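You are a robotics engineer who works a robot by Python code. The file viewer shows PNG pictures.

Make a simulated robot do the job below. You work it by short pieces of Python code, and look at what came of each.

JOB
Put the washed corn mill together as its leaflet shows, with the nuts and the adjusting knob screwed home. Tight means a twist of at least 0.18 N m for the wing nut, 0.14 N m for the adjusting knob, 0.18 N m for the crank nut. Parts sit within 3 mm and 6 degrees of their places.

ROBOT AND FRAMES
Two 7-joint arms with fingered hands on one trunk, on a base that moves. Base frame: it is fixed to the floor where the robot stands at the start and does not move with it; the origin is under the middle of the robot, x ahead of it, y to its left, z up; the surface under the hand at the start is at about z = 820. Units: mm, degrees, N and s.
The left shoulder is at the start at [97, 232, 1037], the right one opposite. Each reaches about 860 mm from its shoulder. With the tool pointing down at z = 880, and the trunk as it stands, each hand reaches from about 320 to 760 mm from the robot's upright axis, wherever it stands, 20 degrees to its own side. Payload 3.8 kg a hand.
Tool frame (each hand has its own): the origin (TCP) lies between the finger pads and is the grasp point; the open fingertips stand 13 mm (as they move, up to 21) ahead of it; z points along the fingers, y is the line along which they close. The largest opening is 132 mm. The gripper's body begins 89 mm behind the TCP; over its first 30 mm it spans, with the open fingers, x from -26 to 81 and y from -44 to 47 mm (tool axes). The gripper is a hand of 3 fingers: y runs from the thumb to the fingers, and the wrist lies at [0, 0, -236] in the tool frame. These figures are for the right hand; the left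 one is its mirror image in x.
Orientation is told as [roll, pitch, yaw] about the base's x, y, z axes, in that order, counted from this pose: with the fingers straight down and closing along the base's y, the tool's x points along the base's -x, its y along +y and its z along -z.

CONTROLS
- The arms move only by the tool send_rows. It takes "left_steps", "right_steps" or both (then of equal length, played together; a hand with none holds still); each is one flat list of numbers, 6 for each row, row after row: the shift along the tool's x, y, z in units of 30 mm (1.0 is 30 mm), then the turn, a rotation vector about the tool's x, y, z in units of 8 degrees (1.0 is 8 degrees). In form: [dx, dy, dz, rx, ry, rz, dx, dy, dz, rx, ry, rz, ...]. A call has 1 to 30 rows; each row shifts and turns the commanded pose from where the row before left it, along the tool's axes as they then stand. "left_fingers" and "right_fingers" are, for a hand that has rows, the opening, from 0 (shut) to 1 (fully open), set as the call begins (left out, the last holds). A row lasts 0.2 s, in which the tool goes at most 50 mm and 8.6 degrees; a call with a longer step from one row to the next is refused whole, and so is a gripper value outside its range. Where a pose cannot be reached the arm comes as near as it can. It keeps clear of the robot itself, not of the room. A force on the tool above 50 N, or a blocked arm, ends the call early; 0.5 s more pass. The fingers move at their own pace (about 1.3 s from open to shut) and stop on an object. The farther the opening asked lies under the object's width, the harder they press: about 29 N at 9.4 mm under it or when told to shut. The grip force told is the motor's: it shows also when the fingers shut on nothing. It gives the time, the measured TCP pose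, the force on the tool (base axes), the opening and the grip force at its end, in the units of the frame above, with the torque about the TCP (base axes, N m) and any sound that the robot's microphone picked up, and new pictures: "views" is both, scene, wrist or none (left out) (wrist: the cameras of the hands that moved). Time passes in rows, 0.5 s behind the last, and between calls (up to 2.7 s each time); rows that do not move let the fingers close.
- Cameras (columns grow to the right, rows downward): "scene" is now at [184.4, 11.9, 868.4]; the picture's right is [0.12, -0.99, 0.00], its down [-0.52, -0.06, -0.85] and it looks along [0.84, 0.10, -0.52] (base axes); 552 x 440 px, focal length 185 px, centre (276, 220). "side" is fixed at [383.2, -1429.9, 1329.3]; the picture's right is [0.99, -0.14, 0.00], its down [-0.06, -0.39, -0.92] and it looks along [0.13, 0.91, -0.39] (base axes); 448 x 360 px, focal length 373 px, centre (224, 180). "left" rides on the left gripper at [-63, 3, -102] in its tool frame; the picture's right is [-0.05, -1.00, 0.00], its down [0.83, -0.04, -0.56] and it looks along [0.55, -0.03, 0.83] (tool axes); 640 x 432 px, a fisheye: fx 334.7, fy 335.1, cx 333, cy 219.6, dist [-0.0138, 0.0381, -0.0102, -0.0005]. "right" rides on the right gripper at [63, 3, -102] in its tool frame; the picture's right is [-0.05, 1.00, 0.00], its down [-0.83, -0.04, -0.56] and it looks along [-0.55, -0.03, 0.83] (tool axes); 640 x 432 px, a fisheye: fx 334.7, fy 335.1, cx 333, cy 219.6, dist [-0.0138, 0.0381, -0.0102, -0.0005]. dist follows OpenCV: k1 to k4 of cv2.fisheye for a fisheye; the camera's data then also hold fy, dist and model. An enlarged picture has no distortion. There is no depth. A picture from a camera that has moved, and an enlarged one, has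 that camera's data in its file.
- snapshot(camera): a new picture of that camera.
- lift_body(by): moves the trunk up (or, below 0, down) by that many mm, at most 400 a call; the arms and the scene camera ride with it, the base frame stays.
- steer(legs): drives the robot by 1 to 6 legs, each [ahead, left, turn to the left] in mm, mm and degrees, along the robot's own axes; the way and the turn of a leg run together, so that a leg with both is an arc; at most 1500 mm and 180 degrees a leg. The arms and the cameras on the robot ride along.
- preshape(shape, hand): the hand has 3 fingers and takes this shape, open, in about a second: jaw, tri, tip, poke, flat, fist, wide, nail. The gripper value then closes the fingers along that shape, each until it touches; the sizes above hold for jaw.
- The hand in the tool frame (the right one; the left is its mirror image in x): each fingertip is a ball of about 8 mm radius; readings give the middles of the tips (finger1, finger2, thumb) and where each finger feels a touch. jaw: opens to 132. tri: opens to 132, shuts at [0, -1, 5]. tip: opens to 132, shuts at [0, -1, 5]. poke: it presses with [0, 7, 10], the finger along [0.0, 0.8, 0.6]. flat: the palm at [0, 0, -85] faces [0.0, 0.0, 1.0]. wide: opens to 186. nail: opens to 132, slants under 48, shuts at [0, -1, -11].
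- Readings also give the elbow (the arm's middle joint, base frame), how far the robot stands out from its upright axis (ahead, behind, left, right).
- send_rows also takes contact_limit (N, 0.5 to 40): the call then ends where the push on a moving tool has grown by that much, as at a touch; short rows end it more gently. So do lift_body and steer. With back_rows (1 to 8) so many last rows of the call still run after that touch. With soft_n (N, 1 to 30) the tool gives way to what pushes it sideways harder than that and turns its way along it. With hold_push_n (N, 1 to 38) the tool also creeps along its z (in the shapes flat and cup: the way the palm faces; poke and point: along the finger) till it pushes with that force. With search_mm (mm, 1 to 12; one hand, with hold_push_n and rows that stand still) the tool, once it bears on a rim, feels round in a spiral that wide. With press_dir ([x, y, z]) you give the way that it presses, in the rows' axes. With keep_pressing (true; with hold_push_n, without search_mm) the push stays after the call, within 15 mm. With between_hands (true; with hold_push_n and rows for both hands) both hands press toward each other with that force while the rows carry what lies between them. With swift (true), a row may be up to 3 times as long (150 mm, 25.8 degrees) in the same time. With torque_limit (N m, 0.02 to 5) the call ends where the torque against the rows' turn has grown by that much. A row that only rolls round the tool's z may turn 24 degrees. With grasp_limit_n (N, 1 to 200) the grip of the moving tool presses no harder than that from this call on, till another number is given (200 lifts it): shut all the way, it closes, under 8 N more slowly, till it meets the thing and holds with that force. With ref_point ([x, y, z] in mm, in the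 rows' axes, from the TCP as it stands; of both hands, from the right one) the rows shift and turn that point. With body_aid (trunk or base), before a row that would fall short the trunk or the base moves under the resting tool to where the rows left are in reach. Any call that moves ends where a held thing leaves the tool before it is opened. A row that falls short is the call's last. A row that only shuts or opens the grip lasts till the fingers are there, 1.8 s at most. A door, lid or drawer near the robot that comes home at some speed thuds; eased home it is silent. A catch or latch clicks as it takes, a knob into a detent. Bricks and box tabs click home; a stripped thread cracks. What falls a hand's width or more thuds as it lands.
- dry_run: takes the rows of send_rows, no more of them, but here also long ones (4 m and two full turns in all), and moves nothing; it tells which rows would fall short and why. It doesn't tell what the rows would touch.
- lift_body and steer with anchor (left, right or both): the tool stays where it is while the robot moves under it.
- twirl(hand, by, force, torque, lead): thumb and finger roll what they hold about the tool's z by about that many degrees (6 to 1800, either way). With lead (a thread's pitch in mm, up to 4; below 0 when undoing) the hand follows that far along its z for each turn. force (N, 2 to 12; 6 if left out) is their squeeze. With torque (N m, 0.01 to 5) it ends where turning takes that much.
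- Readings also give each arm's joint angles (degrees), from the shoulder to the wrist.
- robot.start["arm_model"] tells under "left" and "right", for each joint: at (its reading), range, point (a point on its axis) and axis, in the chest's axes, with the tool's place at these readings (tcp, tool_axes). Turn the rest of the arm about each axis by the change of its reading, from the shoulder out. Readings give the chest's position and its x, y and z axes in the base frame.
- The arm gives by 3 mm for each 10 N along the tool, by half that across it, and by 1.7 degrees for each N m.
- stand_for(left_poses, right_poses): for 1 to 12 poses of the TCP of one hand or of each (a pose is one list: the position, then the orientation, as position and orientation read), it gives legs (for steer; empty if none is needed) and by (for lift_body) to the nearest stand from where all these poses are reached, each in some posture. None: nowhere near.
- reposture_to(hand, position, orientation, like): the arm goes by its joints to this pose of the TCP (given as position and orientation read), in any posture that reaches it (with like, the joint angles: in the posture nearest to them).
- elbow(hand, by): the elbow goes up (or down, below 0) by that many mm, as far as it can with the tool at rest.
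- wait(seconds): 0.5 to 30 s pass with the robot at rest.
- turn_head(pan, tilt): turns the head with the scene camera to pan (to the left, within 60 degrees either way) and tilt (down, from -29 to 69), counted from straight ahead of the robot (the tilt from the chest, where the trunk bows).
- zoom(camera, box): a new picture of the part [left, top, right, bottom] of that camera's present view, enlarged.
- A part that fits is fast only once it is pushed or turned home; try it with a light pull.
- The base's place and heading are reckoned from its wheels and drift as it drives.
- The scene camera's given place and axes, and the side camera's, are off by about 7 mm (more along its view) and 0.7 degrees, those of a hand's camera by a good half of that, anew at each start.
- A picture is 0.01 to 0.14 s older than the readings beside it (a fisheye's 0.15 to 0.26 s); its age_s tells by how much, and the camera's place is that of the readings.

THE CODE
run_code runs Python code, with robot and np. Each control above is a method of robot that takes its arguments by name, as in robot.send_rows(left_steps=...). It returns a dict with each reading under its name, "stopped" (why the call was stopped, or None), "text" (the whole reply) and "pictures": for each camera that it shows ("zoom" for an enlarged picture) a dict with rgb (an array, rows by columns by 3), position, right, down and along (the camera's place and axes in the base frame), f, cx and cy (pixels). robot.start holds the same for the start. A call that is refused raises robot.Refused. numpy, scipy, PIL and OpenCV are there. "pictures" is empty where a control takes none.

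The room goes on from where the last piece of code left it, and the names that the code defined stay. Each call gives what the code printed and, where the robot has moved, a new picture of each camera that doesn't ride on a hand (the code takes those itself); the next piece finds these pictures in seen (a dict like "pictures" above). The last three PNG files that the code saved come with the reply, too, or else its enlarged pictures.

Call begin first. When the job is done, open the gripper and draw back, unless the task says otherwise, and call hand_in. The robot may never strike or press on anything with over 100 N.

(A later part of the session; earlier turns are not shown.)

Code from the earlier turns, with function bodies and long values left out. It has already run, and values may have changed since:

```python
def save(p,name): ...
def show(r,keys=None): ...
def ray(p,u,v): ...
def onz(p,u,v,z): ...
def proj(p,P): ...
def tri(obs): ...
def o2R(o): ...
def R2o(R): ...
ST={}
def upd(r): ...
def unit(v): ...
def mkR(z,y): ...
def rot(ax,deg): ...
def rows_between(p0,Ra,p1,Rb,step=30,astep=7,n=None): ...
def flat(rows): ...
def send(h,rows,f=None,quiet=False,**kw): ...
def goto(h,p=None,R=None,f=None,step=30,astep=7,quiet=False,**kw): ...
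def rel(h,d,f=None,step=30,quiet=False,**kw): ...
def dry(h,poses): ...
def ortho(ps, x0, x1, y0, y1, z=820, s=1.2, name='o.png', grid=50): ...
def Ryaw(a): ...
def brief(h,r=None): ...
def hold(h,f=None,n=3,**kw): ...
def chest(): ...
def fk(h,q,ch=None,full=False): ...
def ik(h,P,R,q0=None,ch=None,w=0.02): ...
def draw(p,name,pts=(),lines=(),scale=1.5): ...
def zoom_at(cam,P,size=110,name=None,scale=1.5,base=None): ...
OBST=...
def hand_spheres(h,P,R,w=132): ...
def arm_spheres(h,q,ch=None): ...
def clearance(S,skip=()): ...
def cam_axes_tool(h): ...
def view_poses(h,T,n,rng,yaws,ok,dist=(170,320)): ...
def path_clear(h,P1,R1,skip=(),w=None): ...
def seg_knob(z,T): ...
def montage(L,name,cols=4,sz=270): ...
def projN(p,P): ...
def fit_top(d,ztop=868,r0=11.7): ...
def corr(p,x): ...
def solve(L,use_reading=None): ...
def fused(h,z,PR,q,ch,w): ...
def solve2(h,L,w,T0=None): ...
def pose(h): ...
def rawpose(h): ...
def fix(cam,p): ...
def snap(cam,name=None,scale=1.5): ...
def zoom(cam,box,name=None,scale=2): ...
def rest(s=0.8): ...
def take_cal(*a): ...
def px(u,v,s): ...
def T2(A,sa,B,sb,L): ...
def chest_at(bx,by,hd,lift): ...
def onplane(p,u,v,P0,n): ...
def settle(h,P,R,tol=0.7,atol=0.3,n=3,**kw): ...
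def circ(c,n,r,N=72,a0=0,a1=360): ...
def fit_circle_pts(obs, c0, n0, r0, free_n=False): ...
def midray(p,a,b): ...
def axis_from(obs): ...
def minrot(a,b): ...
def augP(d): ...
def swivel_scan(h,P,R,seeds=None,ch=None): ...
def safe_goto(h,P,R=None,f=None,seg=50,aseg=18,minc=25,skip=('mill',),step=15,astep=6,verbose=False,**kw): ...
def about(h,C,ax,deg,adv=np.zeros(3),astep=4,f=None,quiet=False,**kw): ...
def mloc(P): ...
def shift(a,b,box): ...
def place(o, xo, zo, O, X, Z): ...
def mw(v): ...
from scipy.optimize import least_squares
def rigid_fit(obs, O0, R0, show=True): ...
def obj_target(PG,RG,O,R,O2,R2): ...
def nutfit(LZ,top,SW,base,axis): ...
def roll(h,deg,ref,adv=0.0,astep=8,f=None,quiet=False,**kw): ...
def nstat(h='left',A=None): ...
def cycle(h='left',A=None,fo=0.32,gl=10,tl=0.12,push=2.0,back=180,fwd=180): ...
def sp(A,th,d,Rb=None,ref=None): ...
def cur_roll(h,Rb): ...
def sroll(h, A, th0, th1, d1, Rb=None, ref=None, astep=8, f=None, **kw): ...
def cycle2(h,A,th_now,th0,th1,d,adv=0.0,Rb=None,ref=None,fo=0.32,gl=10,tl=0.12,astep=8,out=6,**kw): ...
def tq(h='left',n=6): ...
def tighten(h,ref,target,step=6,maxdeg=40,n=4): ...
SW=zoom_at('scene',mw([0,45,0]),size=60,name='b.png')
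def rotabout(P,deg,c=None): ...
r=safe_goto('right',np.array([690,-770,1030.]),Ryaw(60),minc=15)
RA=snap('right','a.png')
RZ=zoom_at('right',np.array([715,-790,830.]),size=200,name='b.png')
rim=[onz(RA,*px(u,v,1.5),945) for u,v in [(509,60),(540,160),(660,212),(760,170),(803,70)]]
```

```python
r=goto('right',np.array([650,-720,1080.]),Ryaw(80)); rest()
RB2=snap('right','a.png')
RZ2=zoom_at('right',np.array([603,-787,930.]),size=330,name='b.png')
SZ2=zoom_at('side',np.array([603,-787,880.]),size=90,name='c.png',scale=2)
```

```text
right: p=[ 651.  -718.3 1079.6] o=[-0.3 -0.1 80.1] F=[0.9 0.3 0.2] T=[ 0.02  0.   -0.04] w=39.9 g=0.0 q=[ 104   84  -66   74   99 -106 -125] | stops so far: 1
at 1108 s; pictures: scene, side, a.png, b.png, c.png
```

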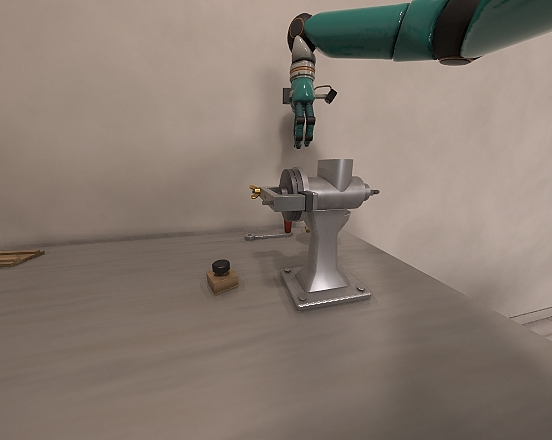

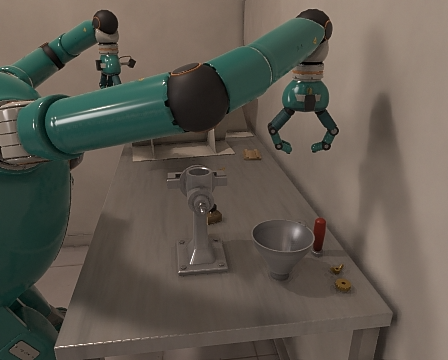

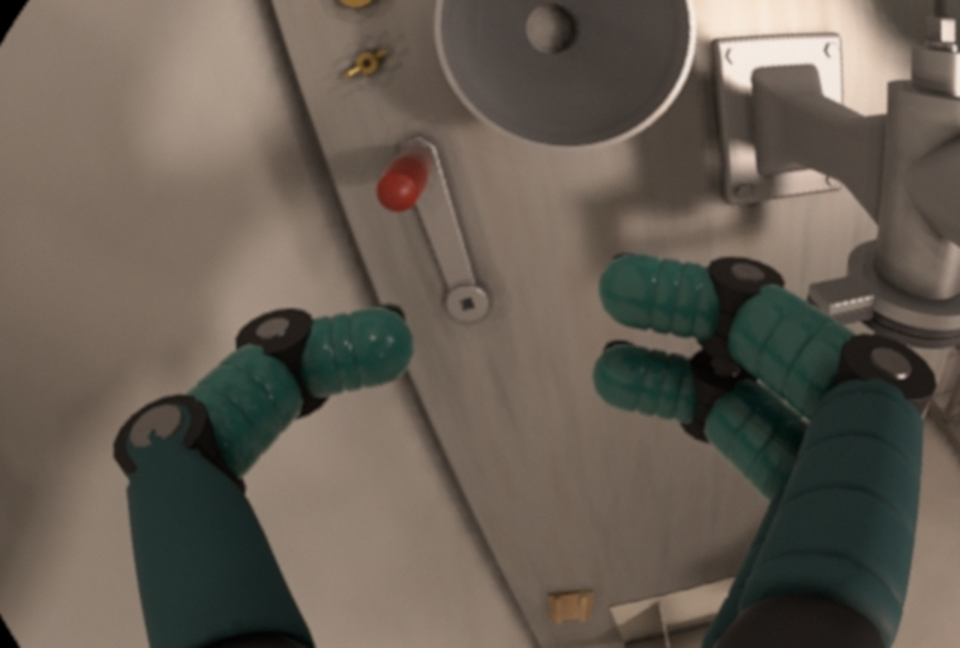

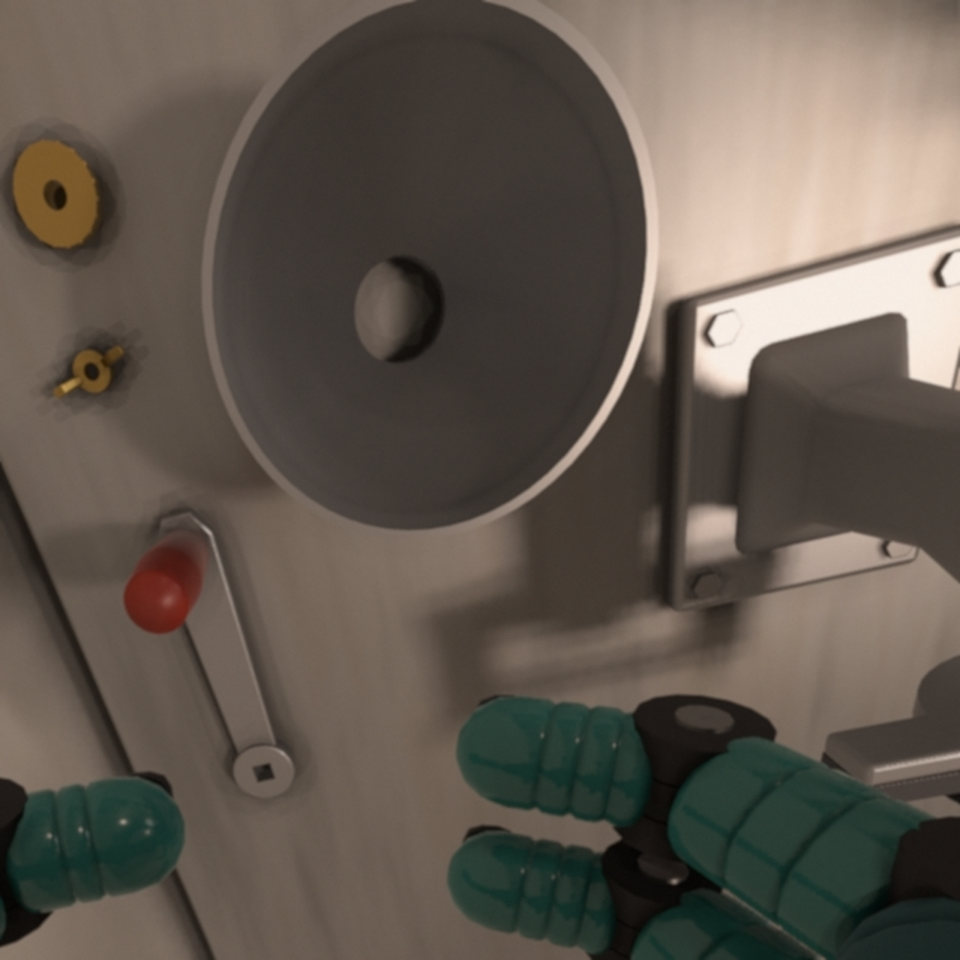

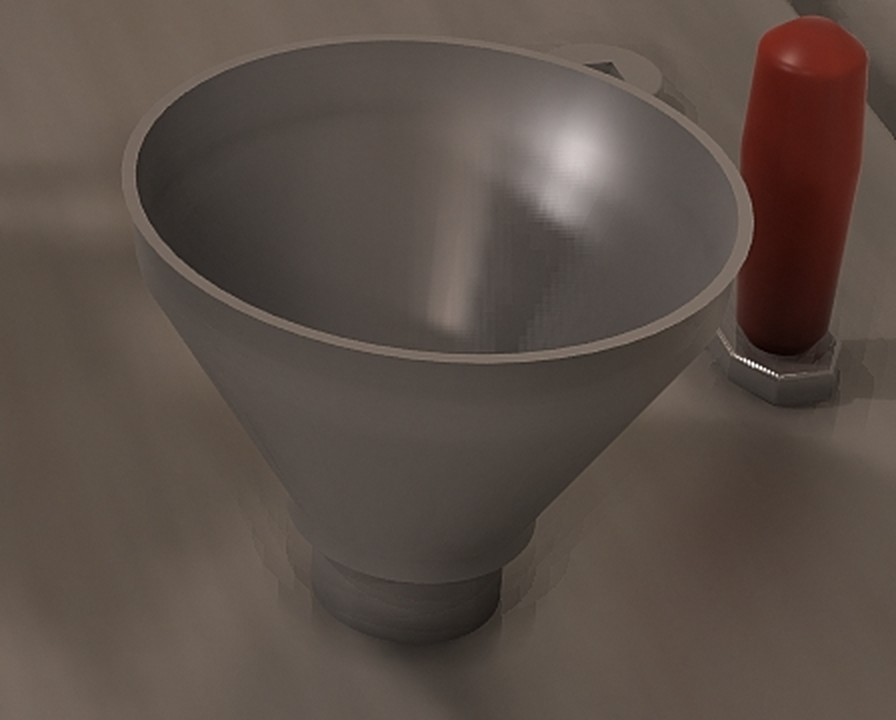

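```python
def ray(p,u,v):
    A=np.array(p['position'],float); B=onplane(p,u,v,A+np.array(p['along'])*100,np.array(p['along'])); d=B-A; return A,d/np.linalg.norm(d)
def hcircle(obs,x0):
    def res(x):
        return [np.linalg.norm(onz(p,*px(u,v,s),x[2])[:2]-x[:2])-x[3] for p,s,u,v in obs]
    s=least_squares(res,x0); print(s.x.round(1),np.round(s.fun,1)); return s.x
obs=[(RZ2,1.5,u,v) for u,v in [(202,290),(657,240),(415,541),(249,110),(612,400),(250,450),(610,75)]]+[(RZ,1.5,u,v) for u,v in [(674,290),(740,5),(740,590),(880,705)]]
HC=hcircle(obs,[603,-787,935,70])
obs2=[(SZ2,2,u,v) for u,v in [(122,175),(753,220),(400,34),(490,364)]]
print([onz(p,*px(u,v,s),HC[2]).round(1) for p,s,u,v in obs2])
# profile through the vertical plane at the axis, from the side camera
A=np.array(SZ2['position']); nrm=np.array([HC[0],HC[1],0])-np.array([A[0],A[1],0]); nrm/=np.linalg.norm(nrm)
for n,(a,b) in dict(rim=((122,175),(753,220)),band=((140,270),(722,320)),collar=((295,520),(536,525)),spout=((312,585),(502,590))).items():
    Pa=onplane(SZ2,*px(*a,2),np.array([HC[0],HC[1],880]),nrm); Pb=onplane(SZ2,*px(*b,2),np.array([HC[0],HC[1],880]),nrm); print(n,np.linalg.norm(Pa-Pb).round(1),((Pa+Pb)/2).round(1))
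print('crank hole',onz(RZ2,*px(264,772,1.5),830),'handle',tri([(RZ2,*px(156,601,1.5)),(RA,*px(526,298,1.5))]) if False else '')
T2(RZ2,1.5,RA,1.5,{'handle top':((156,601),(526,297)),'wn':((91,372),(432,157)),'cn':((55,194),(391,77))})
```

```text
Traceback (most recent call last):
  File "code165", line 3, in ray
    A=np.array(p['position'],float); B=onplane(p,u,v,A+np.array(p['along'])*100,np.array(p['along'])); d=B-A; return A,d/np.linalg.norm(d)
                                       ~~~~~~~^^^^^^^^^^^^^^^^^^^^^^^^^^^^^^^^^^^^^^^^^^^^^^^^^^^^^^^
  File "code55", line 10, in onplane
    o,d=ray(p,u,v); return o+d*((np.array(P0)-o)@n)/(d@n)
        ~~~^^^^^^^
  File "code165", line 3, in ray
    A=np.array(p['position'],float); B=onplane(p,u,v,A+np.array(p['along'])*100,np.array(p['along'])); d=B-A; return A,d/np.linalg.norm(d)
                                       ~~~~~~~^^^^^^^^^^^^^^^^^^^^^^^^^^^^^^^^^^^^^^^^^^^^^^^^^^^^^^^
  File "code55", line 10, in onplane
    o,d=ray(p,u,v); return o+d*((np.array(P0)-o)@n)/(d@n)
        ~~~^^^^^^^
RecursionError: maximum recursion depth exceeded
at 1108 s; pictures: none, as the robot has not moved
```

```python
print({k:(v if k!='rgb' else v.shape) for k,v in RA.items()}); print({k:(v if k!='rgb' else v.shape) for k,v in RZ.items()})
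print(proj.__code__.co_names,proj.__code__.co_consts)
import cv2
def ray(p,u,v):
    o=np.array(p['position'],float)
    x=(u-p['cx'])/p['f']; y=(v-p['cy'])/p.get('fy',p['f'])
    if p.get('dist') is not None and 'fish' in str(p.get('model','')):
        k=p['dist']; td=np.hypot(x,y); t=td
        for _ in range(20):
            t=t-(t*(1+k[0]*t**2+k[1]*t**4+k[2]*t**6+k[3]*t**8)-td)/(1+3*k[0]*t**2+5*k[1]*t**4+7*k[2]*t**6+9*k[3]*t**8)
        s=np.sin(t)/max(td,1e-9); c=np.array([x*s,y*s,np.cos(t)])
    else: c=np.array([x,y,1.0])
    d=c[0]*np.array(p['right'])+c[1]*np.array(p['down'])+c[2]*np.array(p['along'])
    return o,d/np.linalg.norm(d)
for p in [RA,RZ,SZ2,SW]:
    o,d=ray(p,100,60); print(proj(p,o+d*300))
print('hole',onz(RZ,*px(459,595,1.5),828.7),'was 732.2 -785.26', onz(RA,*px(526,298,1.5),915),'was 713.43 -713.43')
```

```text
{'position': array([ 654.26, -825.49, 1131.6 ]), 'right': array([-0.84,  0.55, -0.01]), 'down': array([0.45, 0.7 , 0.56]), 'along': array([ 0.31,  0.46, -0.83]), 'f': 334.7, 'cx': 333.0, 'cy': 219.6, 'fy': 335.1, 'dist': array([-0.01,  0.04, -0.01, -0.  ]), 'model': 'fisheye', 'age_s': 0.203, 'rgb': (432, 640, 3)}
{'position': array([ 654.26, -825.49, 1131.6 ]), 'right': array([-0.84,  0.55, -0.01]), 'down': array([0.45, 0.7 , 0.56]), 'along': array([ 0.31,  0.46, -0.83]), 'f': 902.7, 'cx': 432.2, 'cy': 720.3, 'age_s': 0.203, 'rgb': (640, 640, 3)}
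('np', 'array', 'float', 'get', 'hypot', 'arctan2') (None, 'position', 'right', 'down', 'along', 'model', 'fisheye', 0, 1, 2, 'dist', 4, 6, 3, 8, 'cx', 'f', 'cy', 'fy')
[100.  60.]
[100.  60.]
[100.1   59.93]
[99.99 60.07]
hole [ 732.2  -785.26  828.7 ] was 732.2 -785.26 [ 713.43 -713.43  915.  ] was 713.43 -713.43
at 1108 s; pictures: none, as the robot has not moved
```

```python
def hcircle(obs,x0):
    def res(x):
        return [np.linalg.norm(onz(p,*px(u,v,s),x[2])[:2]-x[:2])-x[3] for p,s,u,v in obs]
    s=least_squares(res,x0); print(s.x.round(1),np.round(s.fun,1)); return s.x
obs=[(RZ2,1.5,u,v) for u,v in [(202,290),(657,240),(415,541),(249,110),(612,400),(250,450),(610,75)]]+[(RZ,1.5,u,v) for u,v in [(674,290),(740,5),(740,590),(880,705)]]
obs2=[(SZ2,2,u,v) for u,v in [(122,175),(753,220),(400,34),(490,364)]]
HC=hcircle(obs,[603,-787,935,70])
HC=hcircle(obs+obs2,[603,-787,935,70])
A=np.array(SZ2['position']); nrm=np.array([HC[0],HC[1],0])-np.array([A[0],A[1],0]); nrm/=np.linalg.norm(nrm)
for n,(a,b) in dict(rim=((122,175),(753,220)),band=((140,270),(722,320)),collar=((295,520),(536,525)),spout=((312,585),(502,590))).items():
    Pa=onplane(SZ2,*px(*a,2),np.array([HC[0],HC[1],880]),nrm); Pb=onplane(SZ2,*px(*b,2),np.array([HC[0],HC[1],880]),nrm); print(n,np.linalg.norm(Pa-Pb).round(1),((Pa+Pb)/2).round(1))
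print('crank hole',onz(RZ2,*px(264,772,1.5),830))
T2(RZ2,1.5,RA,1.5,{'handle top':((156,601),(526,297)),'wn':((91,372),(432,157)),'cn':((55,194),(391,77))})
print('spout hole',onz(RZ2,*px(393,310,1.5),820),onz(RA,*px(617,61,1.5),820))
```

```text
[ 605.6 -776.8  918.8   65.8] [-0.   0.4  0.7  0.2 -0.6 -0.2  0.  -0.4 -0.2  1.3 -1.1]
[ 604.4 -776.1  916.3   66.5] [ 1.  -0.5  0.1  1.3 -1.8  0.3 -0.3  0.3  0.3  2.  -0.6  2.6 -3.8 -0.1 -0.7]
rim 132.3 [ 601.3 -775.   913.4]
band 123.6 [ 601.5 -775.1  889.2]
collar 52.7 [ 602.3 -775.4  830.3]
spout 41.9 [ 601.6 -775.1  812.7]
crank hole [ 712.71 -582.19  830.  ]
handle top [ 717.23 -707.25  902.33] [0.64, 0.64]
wn [ 734.44 -784.97  821.79] [0.36, 0.36]
cn [ 723.47 -841.22  828.72] [0.4, 0.4]
spout hole [ 606.36 -777.56  820.  ] [ 604.98 -776.12  820.  ]
at 1108 s; pictures: none, as the robot has not moved
```

```python
HC=np.array([605.6,-776.8,919.])
r=goto('right',HC+[0,0,110],Ryaw(90))
r=robot.preshape(shape='wide',hand='right'); upd(r); print(r['right_fingertips'],r['right_gripper_width'])
r=hold('right',f=0.86,n=4); print(r['right_fingertips'])
r=goto('right',HC+[0,0,35],Ryaw(90),step=15); rest()
RZ3=zoom_at('right',HC,size=420,name='a.png')
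SZ2=zoom_at('side',HC+[0,0,10],size=130,name='c.png',scale=2)
print(pose('right')[0])
```

```text
right: p=[ 606.2 -774.5 1029.4] o=[ 0.1  0.1 90.4] F=[-0.2  0.4 -0.4] T=[0.04 0.02 0.02] w=39.9 g=0.1 q=[  93   98  -65   92  104  -96 -134] | stops so far: 1
[[12.2, 100.0, -10.9], [-12.1, 99.7, -10.7], [-0.2, -100.9, -15.0]] 184.1
right: p=[ 606.4 -774.1 1029.5] o=[ 0.1  0.1 90.3] F=[ 0.7 -0.1  0.4] T=[ 0.02  0.01 -0.02] w=159.7 g=0.0 q=[  93   98  -65   92  104  -96 -134] | stops so far: 1
[[11.8, 88.4, -3.5], [-11.8, 88.2, -4.0], [0.2, -89.1, -4.4]]
right: p=[ 605.1 -777.9  953.6] o=[ 0.1  0.1 90.3] F=[-0.3 -0.6  0.2] T=[ 0.02  0.02 -0.01] w=159.8 g=0.0 q=[  91   99  -74   96  103  -84 -134] | stops so far: 1
[ 604.98 -777.27  953.38]
at 1114 s; pictures: scene, side, a.png, c.png
```

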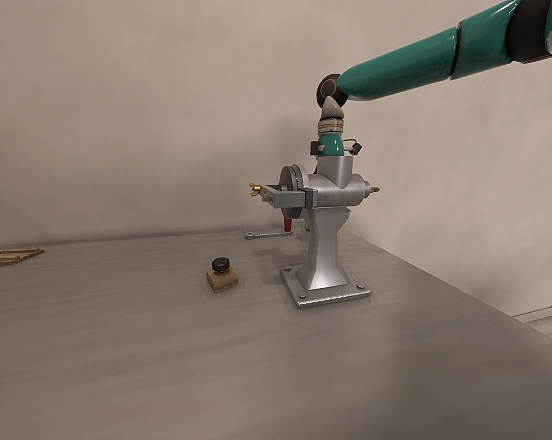

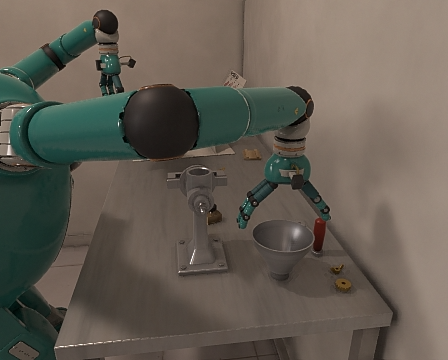

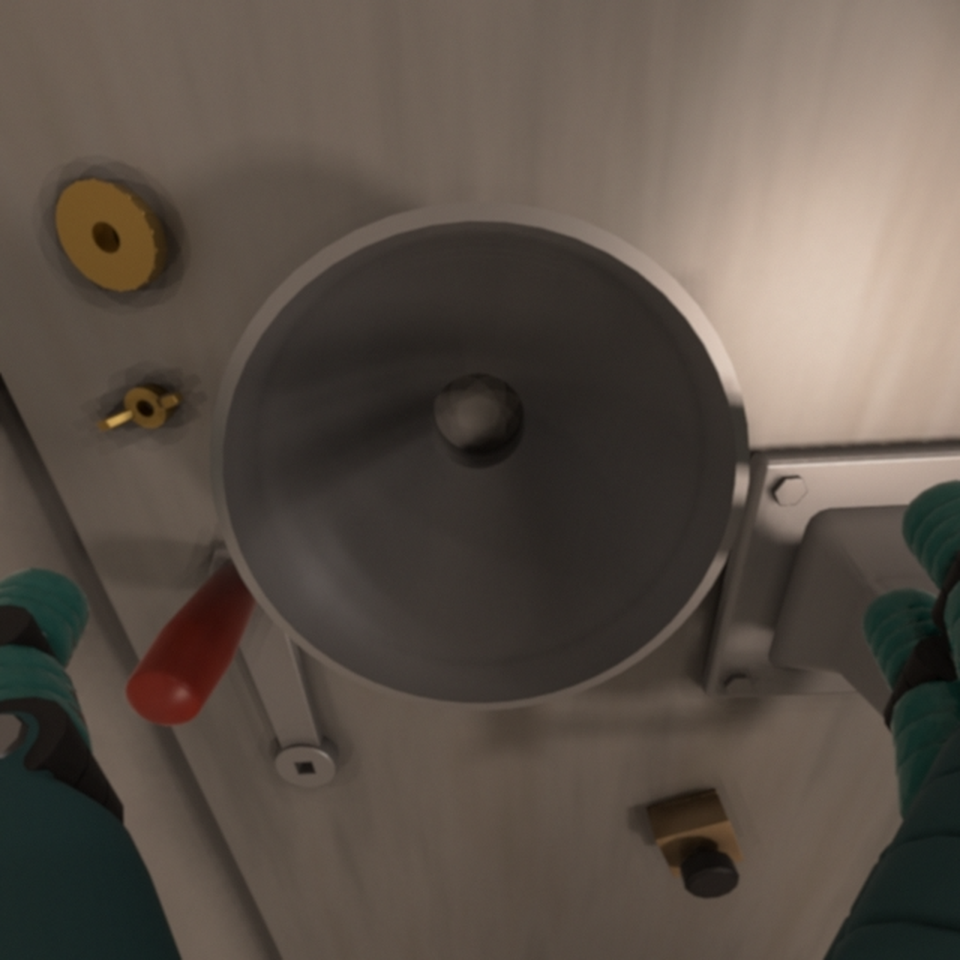

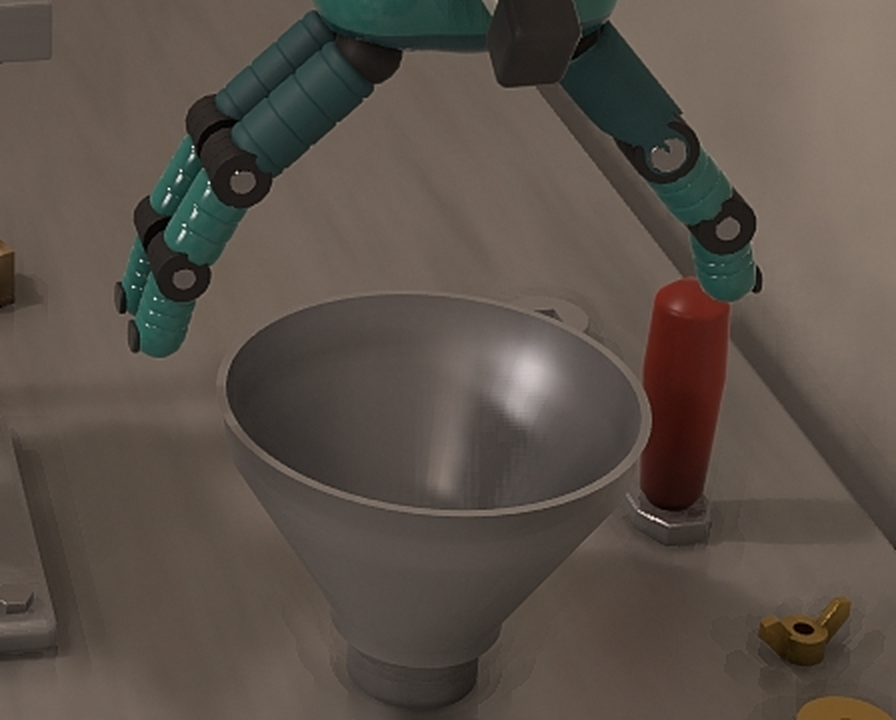

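```python
obs3=[(RZ3,1.5,u,v) for u,v in [(211,455),(750,455),(480,203),(480,711),(290,277),(672,277),(290,637),(670,637)]]
HC4=hcircle(obs+obs3,[603,-787,925,66])
T2(RZ3,1.5,RZ,1.5,{'wn':((146,408),(459,595)),'cn':((105,237),(323,326))})
T2(RZ3,1.5,RZ2,1.5,{'wn':((146,408),(91,372)),'cn':((105,237),(55,194)),'crank':((305,767),(264,772)),'handle':((162,697),(156,601))})
```

```text
[ 605.6 -777.1  921.6   65.4] [-0.1 -0.2  0.7 -0.1 -1.1 -0.1 -0.7 -0.1 -0.1  1.4 -1.2 -0.4  0.5  0.2  0.4  0.1  0.5 -0.4  0.6]
wn [ 732.34 -785.16  828.1 ] [0.02, 0.02]
cn [ 721.73 -840.33  835.61] [0.09, 0.09]
wn [ 733.5  -784.78  826.25] [0.14, 0.14]
cn [ 722.63 -840.35  833.9 ] [0.08, 0.08]
crank [ 712.42 -582.96  831.34] [0.0, 0.0]
handle [ 716.58 -708.59  907.33] [0.17, 0.17]
at 1114 s; pictures: none, as the robot has not moved
```

```python
HC=np.array([605.6,-777.1,921.5]); PH=np.array([605.6,-777.1,910.5])
r=goto('right',PH,Ryaw(90),step=5,contact_limit=4); settle('right',PH,Ryaw(90),tol=0.8)
r=hold('right',f=0.76,n=3); print(r['right_fingertips'])
r=hold('right',f=0.0,n=6,grasp_limit_n=20); rest(); print(r['right_fingertips'])
PG,RG=pose('right'); HOP_REL=RG.T@(np.array([605.6,-777.1,819.7])-PG); print(HOP_REL)
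r=rel('right',[0,0,25],step=5); rest(); print(ST['right_mean force'])
RZ3=zoom_at('right',HC+[0,0,25],size=420,name='a.png')
SZ2=zoom_at('side',HC+[0,0,10],size=130,name='c.png',scale=2)
```

```text
right: p=[ 606.5 -778.7  913.3] o=[ 0.2  0.  89.7] F=[ 0.2 -0.5 -0.7] T=[ 0.03  0.   -0.02] w=159.8 g=0.1 q=[  86   98  -76   96  101  -78 -134] | stops so far: 1
err [ 1.13 -0.05 -0.01] [-0.    0.12  0.17]
right: p=[ 607.6 -776.6  910.2] o=[ 0.2  0.  90.2] F=[ 0.  -0.4  0.1] T=[ 0.02 -0.02  0.03] w=137.3 g=0.1 q=[  86   97  -76   96  101  -78 -134] | stops so far: 1
[[11.6, 78.0, 3.2], [-12.1, 77.7, 2.7], [0.1, -79.8, 2.7]]
right: p=[ 607.7 -776.6  910.1] o=[ 0.1  0.1 90.2] F=[ 0.2  0.1 -0.3] T=[-0.02  0.    0.03] w=121.6 g=19.9 q=[  86   97  -76   96  101  -78 -134] | right_touch: [[11.2, 62.8, -8.5], [-10.4, 64.4, -10.4], [1.5, -60.6, -10.9]] | stops so far: 1
[[11.8, 67.7, 5.3], [-11.7, 68.6, 6.1], [0.3, -66.8, 5.5]]
[-0.06  0.9  90.62]
right: p=[ 606.2 -776.8  934.7] o=[ 0.1  0.  90.2] F=[ 0.8 -0.2 -1.8] T=[-0.01 -0.01  0.  ] w=121.6 g=20.1 q=[  88   98  -74   96  102  -82 -134] | right_touch: [[10.8, 62.4, -9.3], [-9.9, 63.9, -9.5], [0.1, -61.1, -10.9]] | stops so far: 1
[-0.19, 0.1, -2.41]
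at 1124 s; pictures: scene, side, a.png, c.png
```

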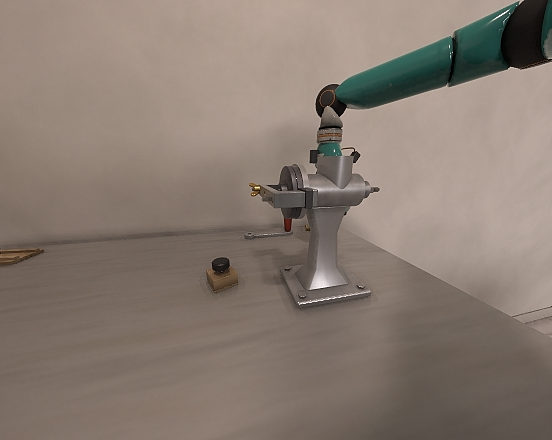

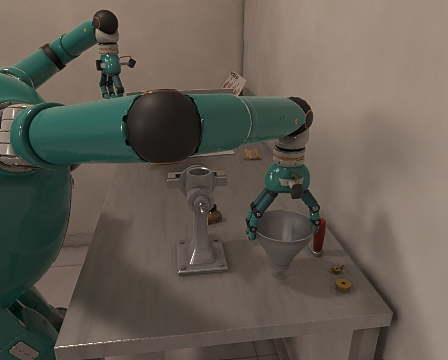

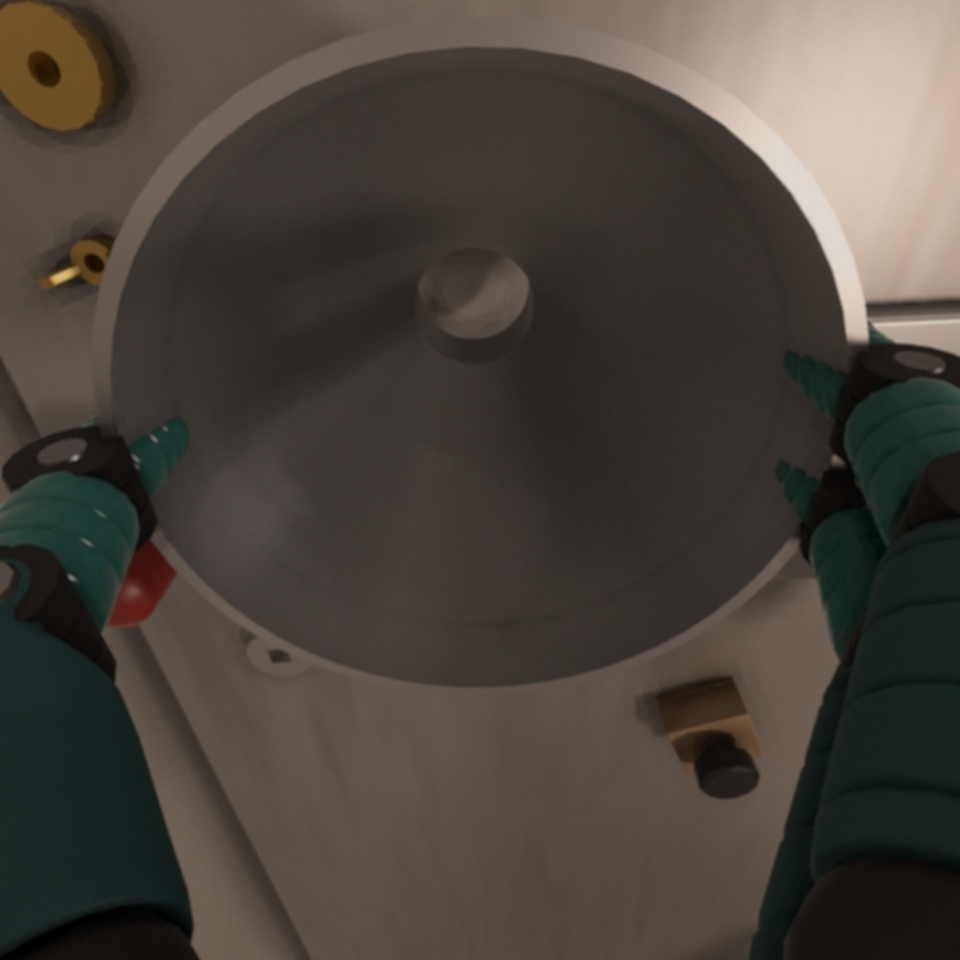

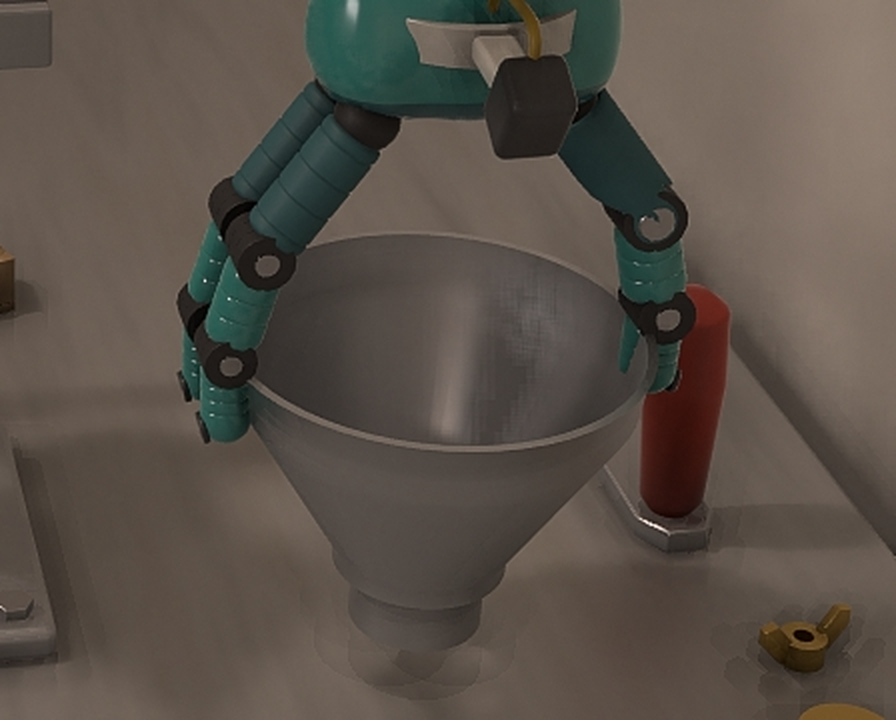

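```python
HP=np.array([635,-310,819.7])
print(dry('right',[(np.array([625,-777,1030.]),Ryaw(90)),(np.array([630,-500,1030.]),Ryaw(90)),(np.array([635,-310,1000.]),Ryaw(90)),(np.array([635,-310,910.]),Ryaw(90))])['text'])
r=goto('right',np.array([606,-777,1010.]),Ryaw(90),step=10)
r=goto('right',np.array([630,-760,1040.]),Ryaw(90),step=10)
r=safe_goto('right',np.array([635,-500,1040.]),Ryaw(90),seg=90,verbose=True)
r=safe_goto('right',np.array([635,-310,1010.]),Ryaw(90),seg=70,verbose=True); rest()
S1=zoom_at('scene',np.array([635,-310,930.]),size=130,name='a.png')
```

```text
right hand would fall short: row 3, 4 (row 3: the arm is stretched; short by 68.0 mm and 0.0 degrees; no clear posture reaches the last pose from here; it does with the base 100.0 mm ahead and 0.0 to the left; it does with the tool turned by [21.0, -21.0, 0.0] degrees about the base axes; with body_aid the robot looks for a place from which the rows are in reach)
right fingertips at the last pose, as now bent (base frame): [[569.0, -323.0, 903.0], [568.0, -299.0, 903.0], [704.0, -311.0, 904.0]]
right hand would fall short: row 3, 4 (row 3: the arm is stretched; short by 68.0 mm and 0.0 degrees; no clear posture reaches the last pose from here; it does with the base 100.0 mm ahead and 0.0 to the left; it does with the tool turned by [21.0, -21.0, 0.0] degrees about the base axes; with body_aid the robot looks for a place from which the rows are in reach)
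right fingertips at the last pose, as now bent (base frame): [[569.0, -323.0, 903.0], [568.0, -299.0, 903.0], [704.0, -311.0, 904.0]]
right: p=[ 605.6 -776.5 1011. ] o=[-0.4  0.2 89.6] F=[-0.1  0.4 -2.5] T=[ 0.01 -0.01 -0.02] w=121.6 g=19.8 q=[  94   99  -68   94  104  -93 -134] | right_touch: [[10.8, 62.8, -8.4], [-10.3, 63.9, -10.1], [1.0, -61.4, -11.2]] | stops so far: 1
right: p=[ 631.7 -760.2 1038.9] o=[ 0.2  0.  90.2] F=[ 0.7  0.5 -2.3] T=[-0.01 -0.01 -0.01] w=121.6 g=20.0 q=[ 101   93  -70   84  103  -99 -136] | right_touch: [[10.8, 63.0, -8.8], [-10.4, 64.2, -9.7], [0.8, -60.4, -10.5]] | stops so far: 1
[ 103.   82.  -68.   82.  101. -101. -127.] [433.9, -892.4, 1217.5] (105.9, 'mill') 1.3
[ 106.   69.  -69.   74.   98. -101. -121.] [456.6, -820.8, 1218.6] (97.8, 'mill') 1.8
[ 110.   54.  -71.   61.   97. -101. -120.] [463.9, -739.5, 1215.6] (98.2, 'mill') 1.0
right: p=[ 634.7 -498.7 1040.6] o=[ 0.1  0.  90.2] F=[ 0.7 -0.3 -1.9] T=[0.01 0.05 0.  ] w=121.5 g=19.8 q=[ 110   54  -71   61   97 -101 -120] | right_touch: [[10.3, 63.5, -9.0], [-9.4, 64.2, -9.7], [1.6, -59.8, -10.5]] | stops so far: 1
   elbow [463.9, -739.5, 1215.6] (98.2, 'mill')
[ 112.   42.  -72.   46.   94. -100. -123.] [453.8, -668.2, 1210.4] (97.9, 'mill') 2.3
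[ 117.   22.  -73.   15.   91.  -99. -135.] [404.3, -567.6, 1206.8] (103.8, 'mill') 6.1
[ 117.   22.  -73.   13.   91.  -99. -136.] [401.6, -560.6, 1208.7] (103.9, 'mill') 67.3
HALT (103.9, 'mill') 67.32308341250314 None
right: p=[ 633.1 -377.  1018.4] o=[-0.3  0.  90. ] F=[-0.2 -0.5 -2.6] T=[0.03 0.02 0.02] w=121.4 g=20.0 q=[ 117   22  -73   13   91  -99 -136] | right_touch: [[10.2, 63.2, -9.6], [-10.3, 64.5, -10.2], [1.0, -60.7, -10.7]] | right hand out of reach, approached as far as the arm can: row 1 (row 1: the arm is stretched; short by 11.0 mm and 0.0 degrees) | stops so far: 1
[401.6, -560.6, 1208.7]
at 1138 s; pictures: scene, side, a.png
```

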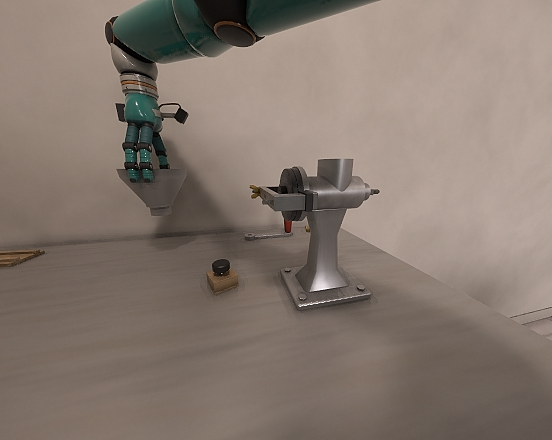

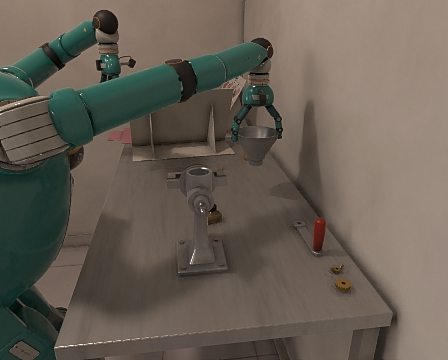

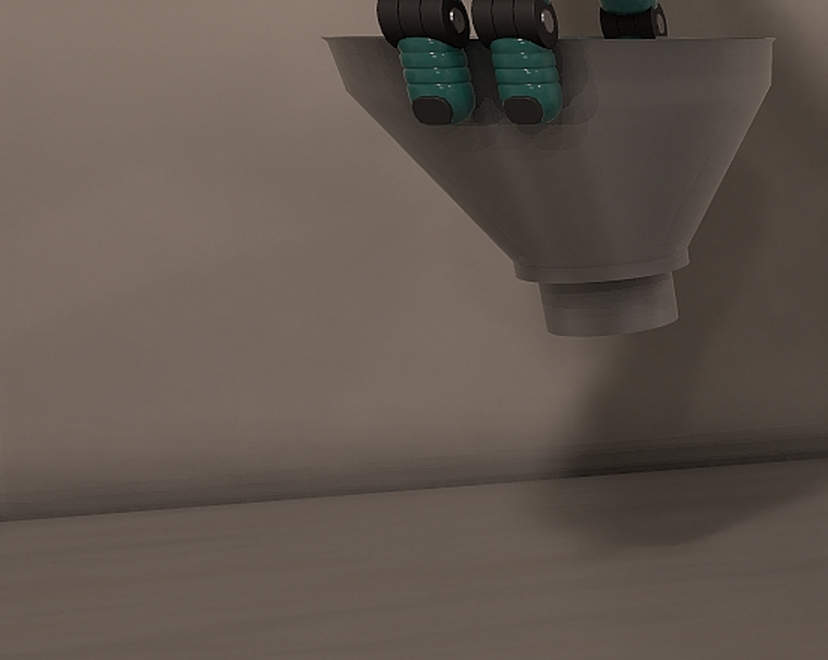

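```python
HP=np.array([622,-420,819.7])
r=goto('right',HP+[0,0,90.6+25],Ryaw(90),step=12); settle('right',HP+[0,0,115.6],Ryaw(90),tol=1.0); rest()
P,R=pose('right')
S1=zoom_at('scene',HP+[0,0,70],size=110,name='a.png')
RZ4=zoom_at('right',P+[0,0,11],size=420,name='b.png')
B=P+R@HOP_REL
draw(S1,'c.png',lines=[circ(B,np.array([0,0,1.]),21),circ(B+[0,0,101.8],np.array([0,0,1.]),65.4)])
```

```text
right: p=[ 622.3 -419.2  935.3] o=[ 0.   0.2 90.2] F=[ 0.7 -0.4 -1.5] T=[ 0.02 -0.02 -0.01] w=121.0 g=19.5 q=[ 105   40  -74   53   93  -91 -117] | right_touch: [[11.2, 61.9, -9.4], [-10.4, 63.2, -10.6], [1.2, -61.7, -11.2]] | stops so far: 1
err [-0.08 -0.4  -0.26] [-0.17  0.06  0.06]
at 1141 s; pictures: scene, side, a.png, b.png, c.png
```

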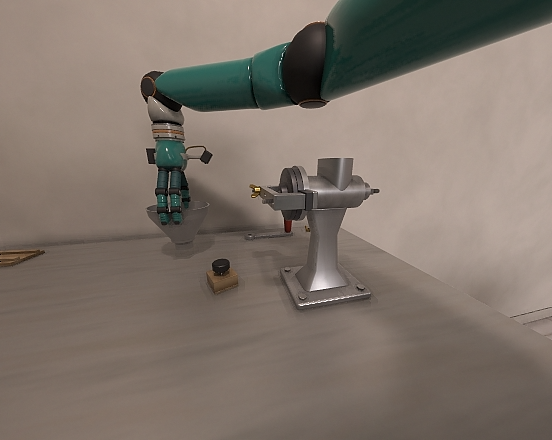

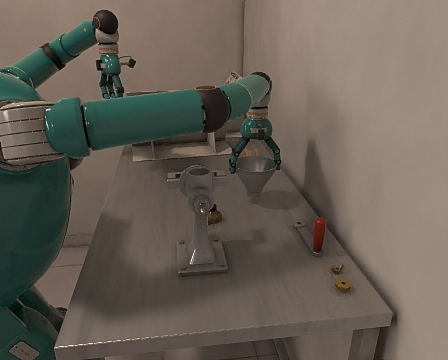

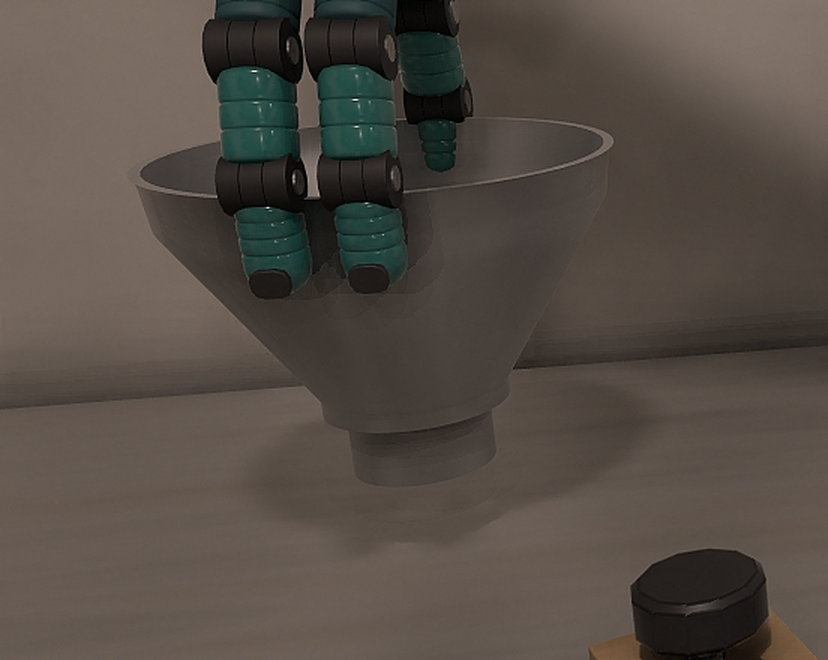

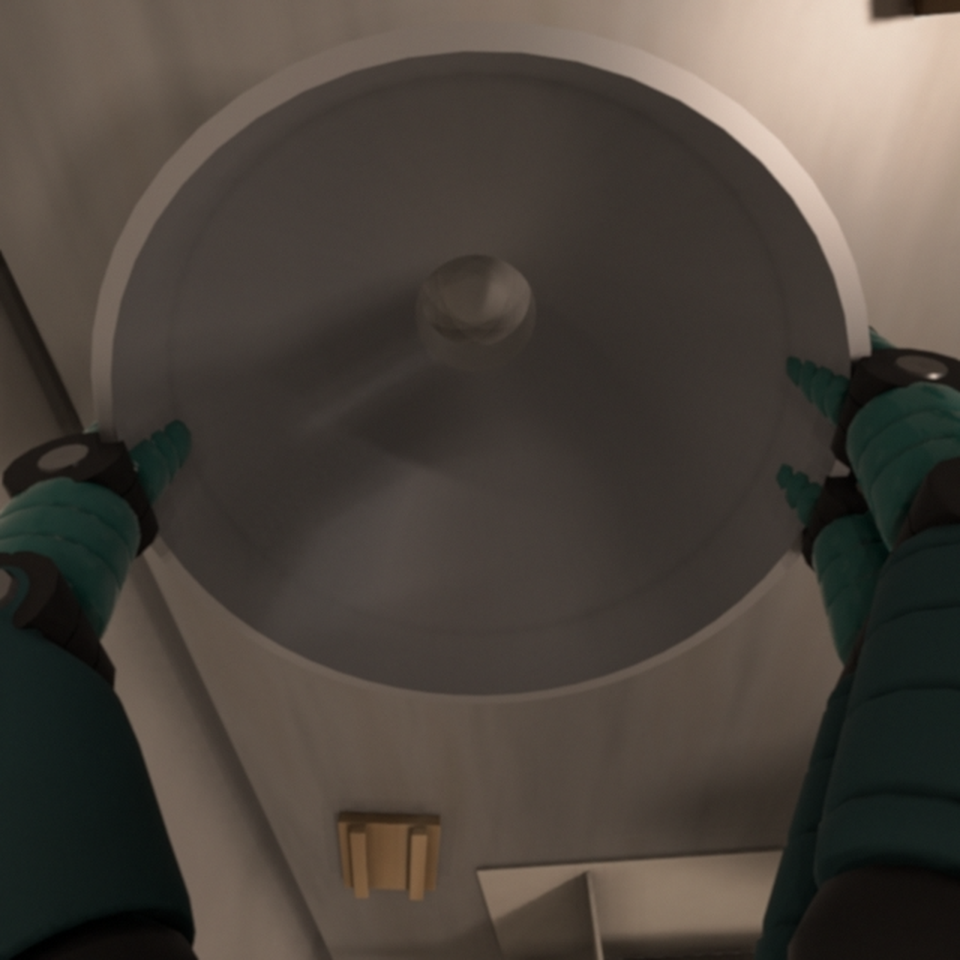

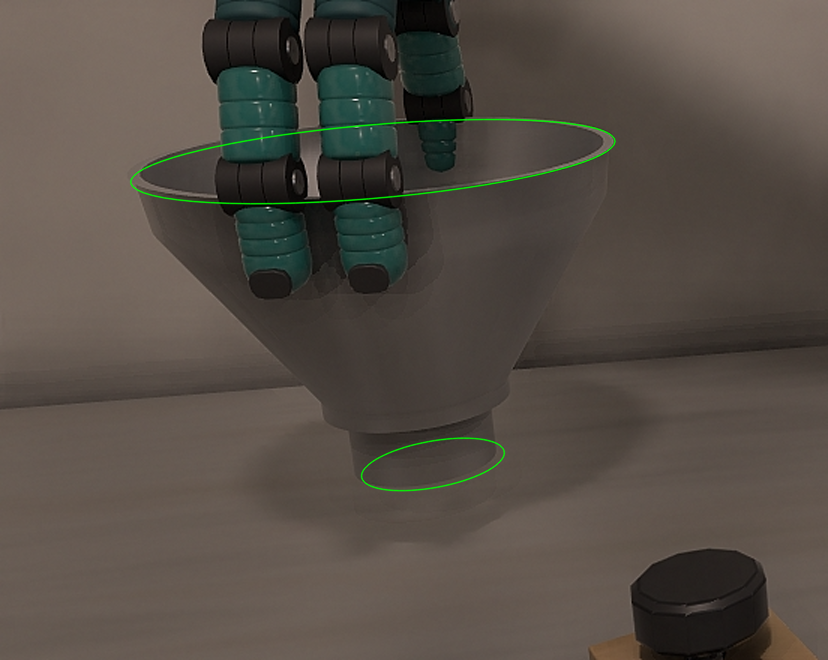

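```python
r=rel('right',[0,0,-19],step=5,contact_limit=3)
r=rel('right',[0,0,-9],step=1,contact_limit=2.5); rest(); print(ST['right_mean force'])
r=hold('right',n=5,hold_push_n=1.5); rest(); print(ST['right_mean force'])
r=hold('right',f=0.70,n=3,grasp_limit_n=4); r=hold('right',f=0.76,n=3); r=hold('right',f=0.86,n=3); rest()
S1=zoom_at('scene',HP+[0,0,60],size=110,name='a.png')
r=rel('right',[0,0,40],step=6,contact_limit=3); r=rel('right',[0,0,70],step=15); rest()
RZ4=zoom_at('right',HP+[0,0,100],size=330,name='b.png')
OBST['hopper']=([555,-487,820],[689,-353,925])
```

```text
right: p=[ 623.2 -420.8  917.6] o=[ 0.   0.2 90.2] F=[ 0.6 -0.7 -2.4] T=[0.01 0.01 0.01] w=121.0 g=20.2 q=[ 103   40  -74   53   92  -90 -117] | right_touch: [[10.1, 61.5, -8.8], [-9.5, 63.9, -10.1], [0.7, -62.1, -11.7]] | stops so far: 1
right: p=[ 622.1 -421.3  909.5] o=[ 0.   0.2 90.2] F=[-0.3 -0.3 -1.7] T=[0.01 0.01 0.  ] w=120.9 g=20.1 q=[ 103   40  -74   53   92  -89 -117] | right_touch: [[11.2, 62.6, -9.4], [-10.4, 64.1, -10.1], [0.8, -61.8, -11.3]] | stops so far: 1 | stopped in row 9 (right hand): the force on the tool changed by as much as was asked; the commanded pose now lies on the row's line, as far along as the tool got
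[-0.36, 0.13, -2.14]
right: p=[ 621.7 -421.2  909.3] o=[ 0.   0.2 90.2] F=[0.1 0.9 1.2] T=[ 0.01 -0.02  0.01] w=121.1 g=19.9 q=[ 102   40  -74   54   92  -89 -117] | right_touch: [[10.8, 62.3, -8.6], [-10.4, 64.1, -9.9], [1.1, -61.9, -11.1]] | stops so far: 1
[0.1, 0.59, 0.17]
right: p=[ 621.9 -421.   910.8] o=[ 0.   0.2 90.2] F=[-0.8  0.6  1.6] T=[ 0.01  0.04 -0.01] w=128.5 g=0.0 q=[ 102   40  -74   54   92  -89 -117] | right_touch: [[10.6, 62.7, -10.5], [-8.9, 64.3, -10.4], [1.2, -61.7, -10.5]] | stops so far: 1
right: p=[ 622.2 -421.2  910.6] o=[ 0.   0.2 90.2] F=[ 0.3 -0.8 -0.5] T=[ 0.02 -0.02  0.04] w=139.3 g=0.1 q=[ 102   40  -74   54   92  -89 -117] | stops so far: 1
right: p=[ 622.2 -421.1  910.6] o=[ 0.   0.2 90.2] F=[ 0.  -0.1  0.5] T=[ 0.    0.04 -0.03] w=159.4 g=0.1 q=[ 102   40  -74   54   92  -89 -117] | stops so far: 1
right: p=[ 621.6 -422.2  951. ] o=[ 0.   0.1 90.2] F=[-0.2  0.  -0.3] T=[ 0.02 -0.02  0.  ] w=159.4 g=0.0 q=[ 106   41  -73   53   92  -93 -117] | stops so far: 1
right: p=[ 621.8 -420.9 1019.4] o=[ 0.   0.1 90.2] F=[-0.7  0.5  0.5] T=[ 0.02 -0.03  0.  ] w=159.4 g=0.1 q=[ 112   41  -70   49   93 -100 -119] | stops so far: 1
at 1157 s; pictures: scene, side, a.png, b.png
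```

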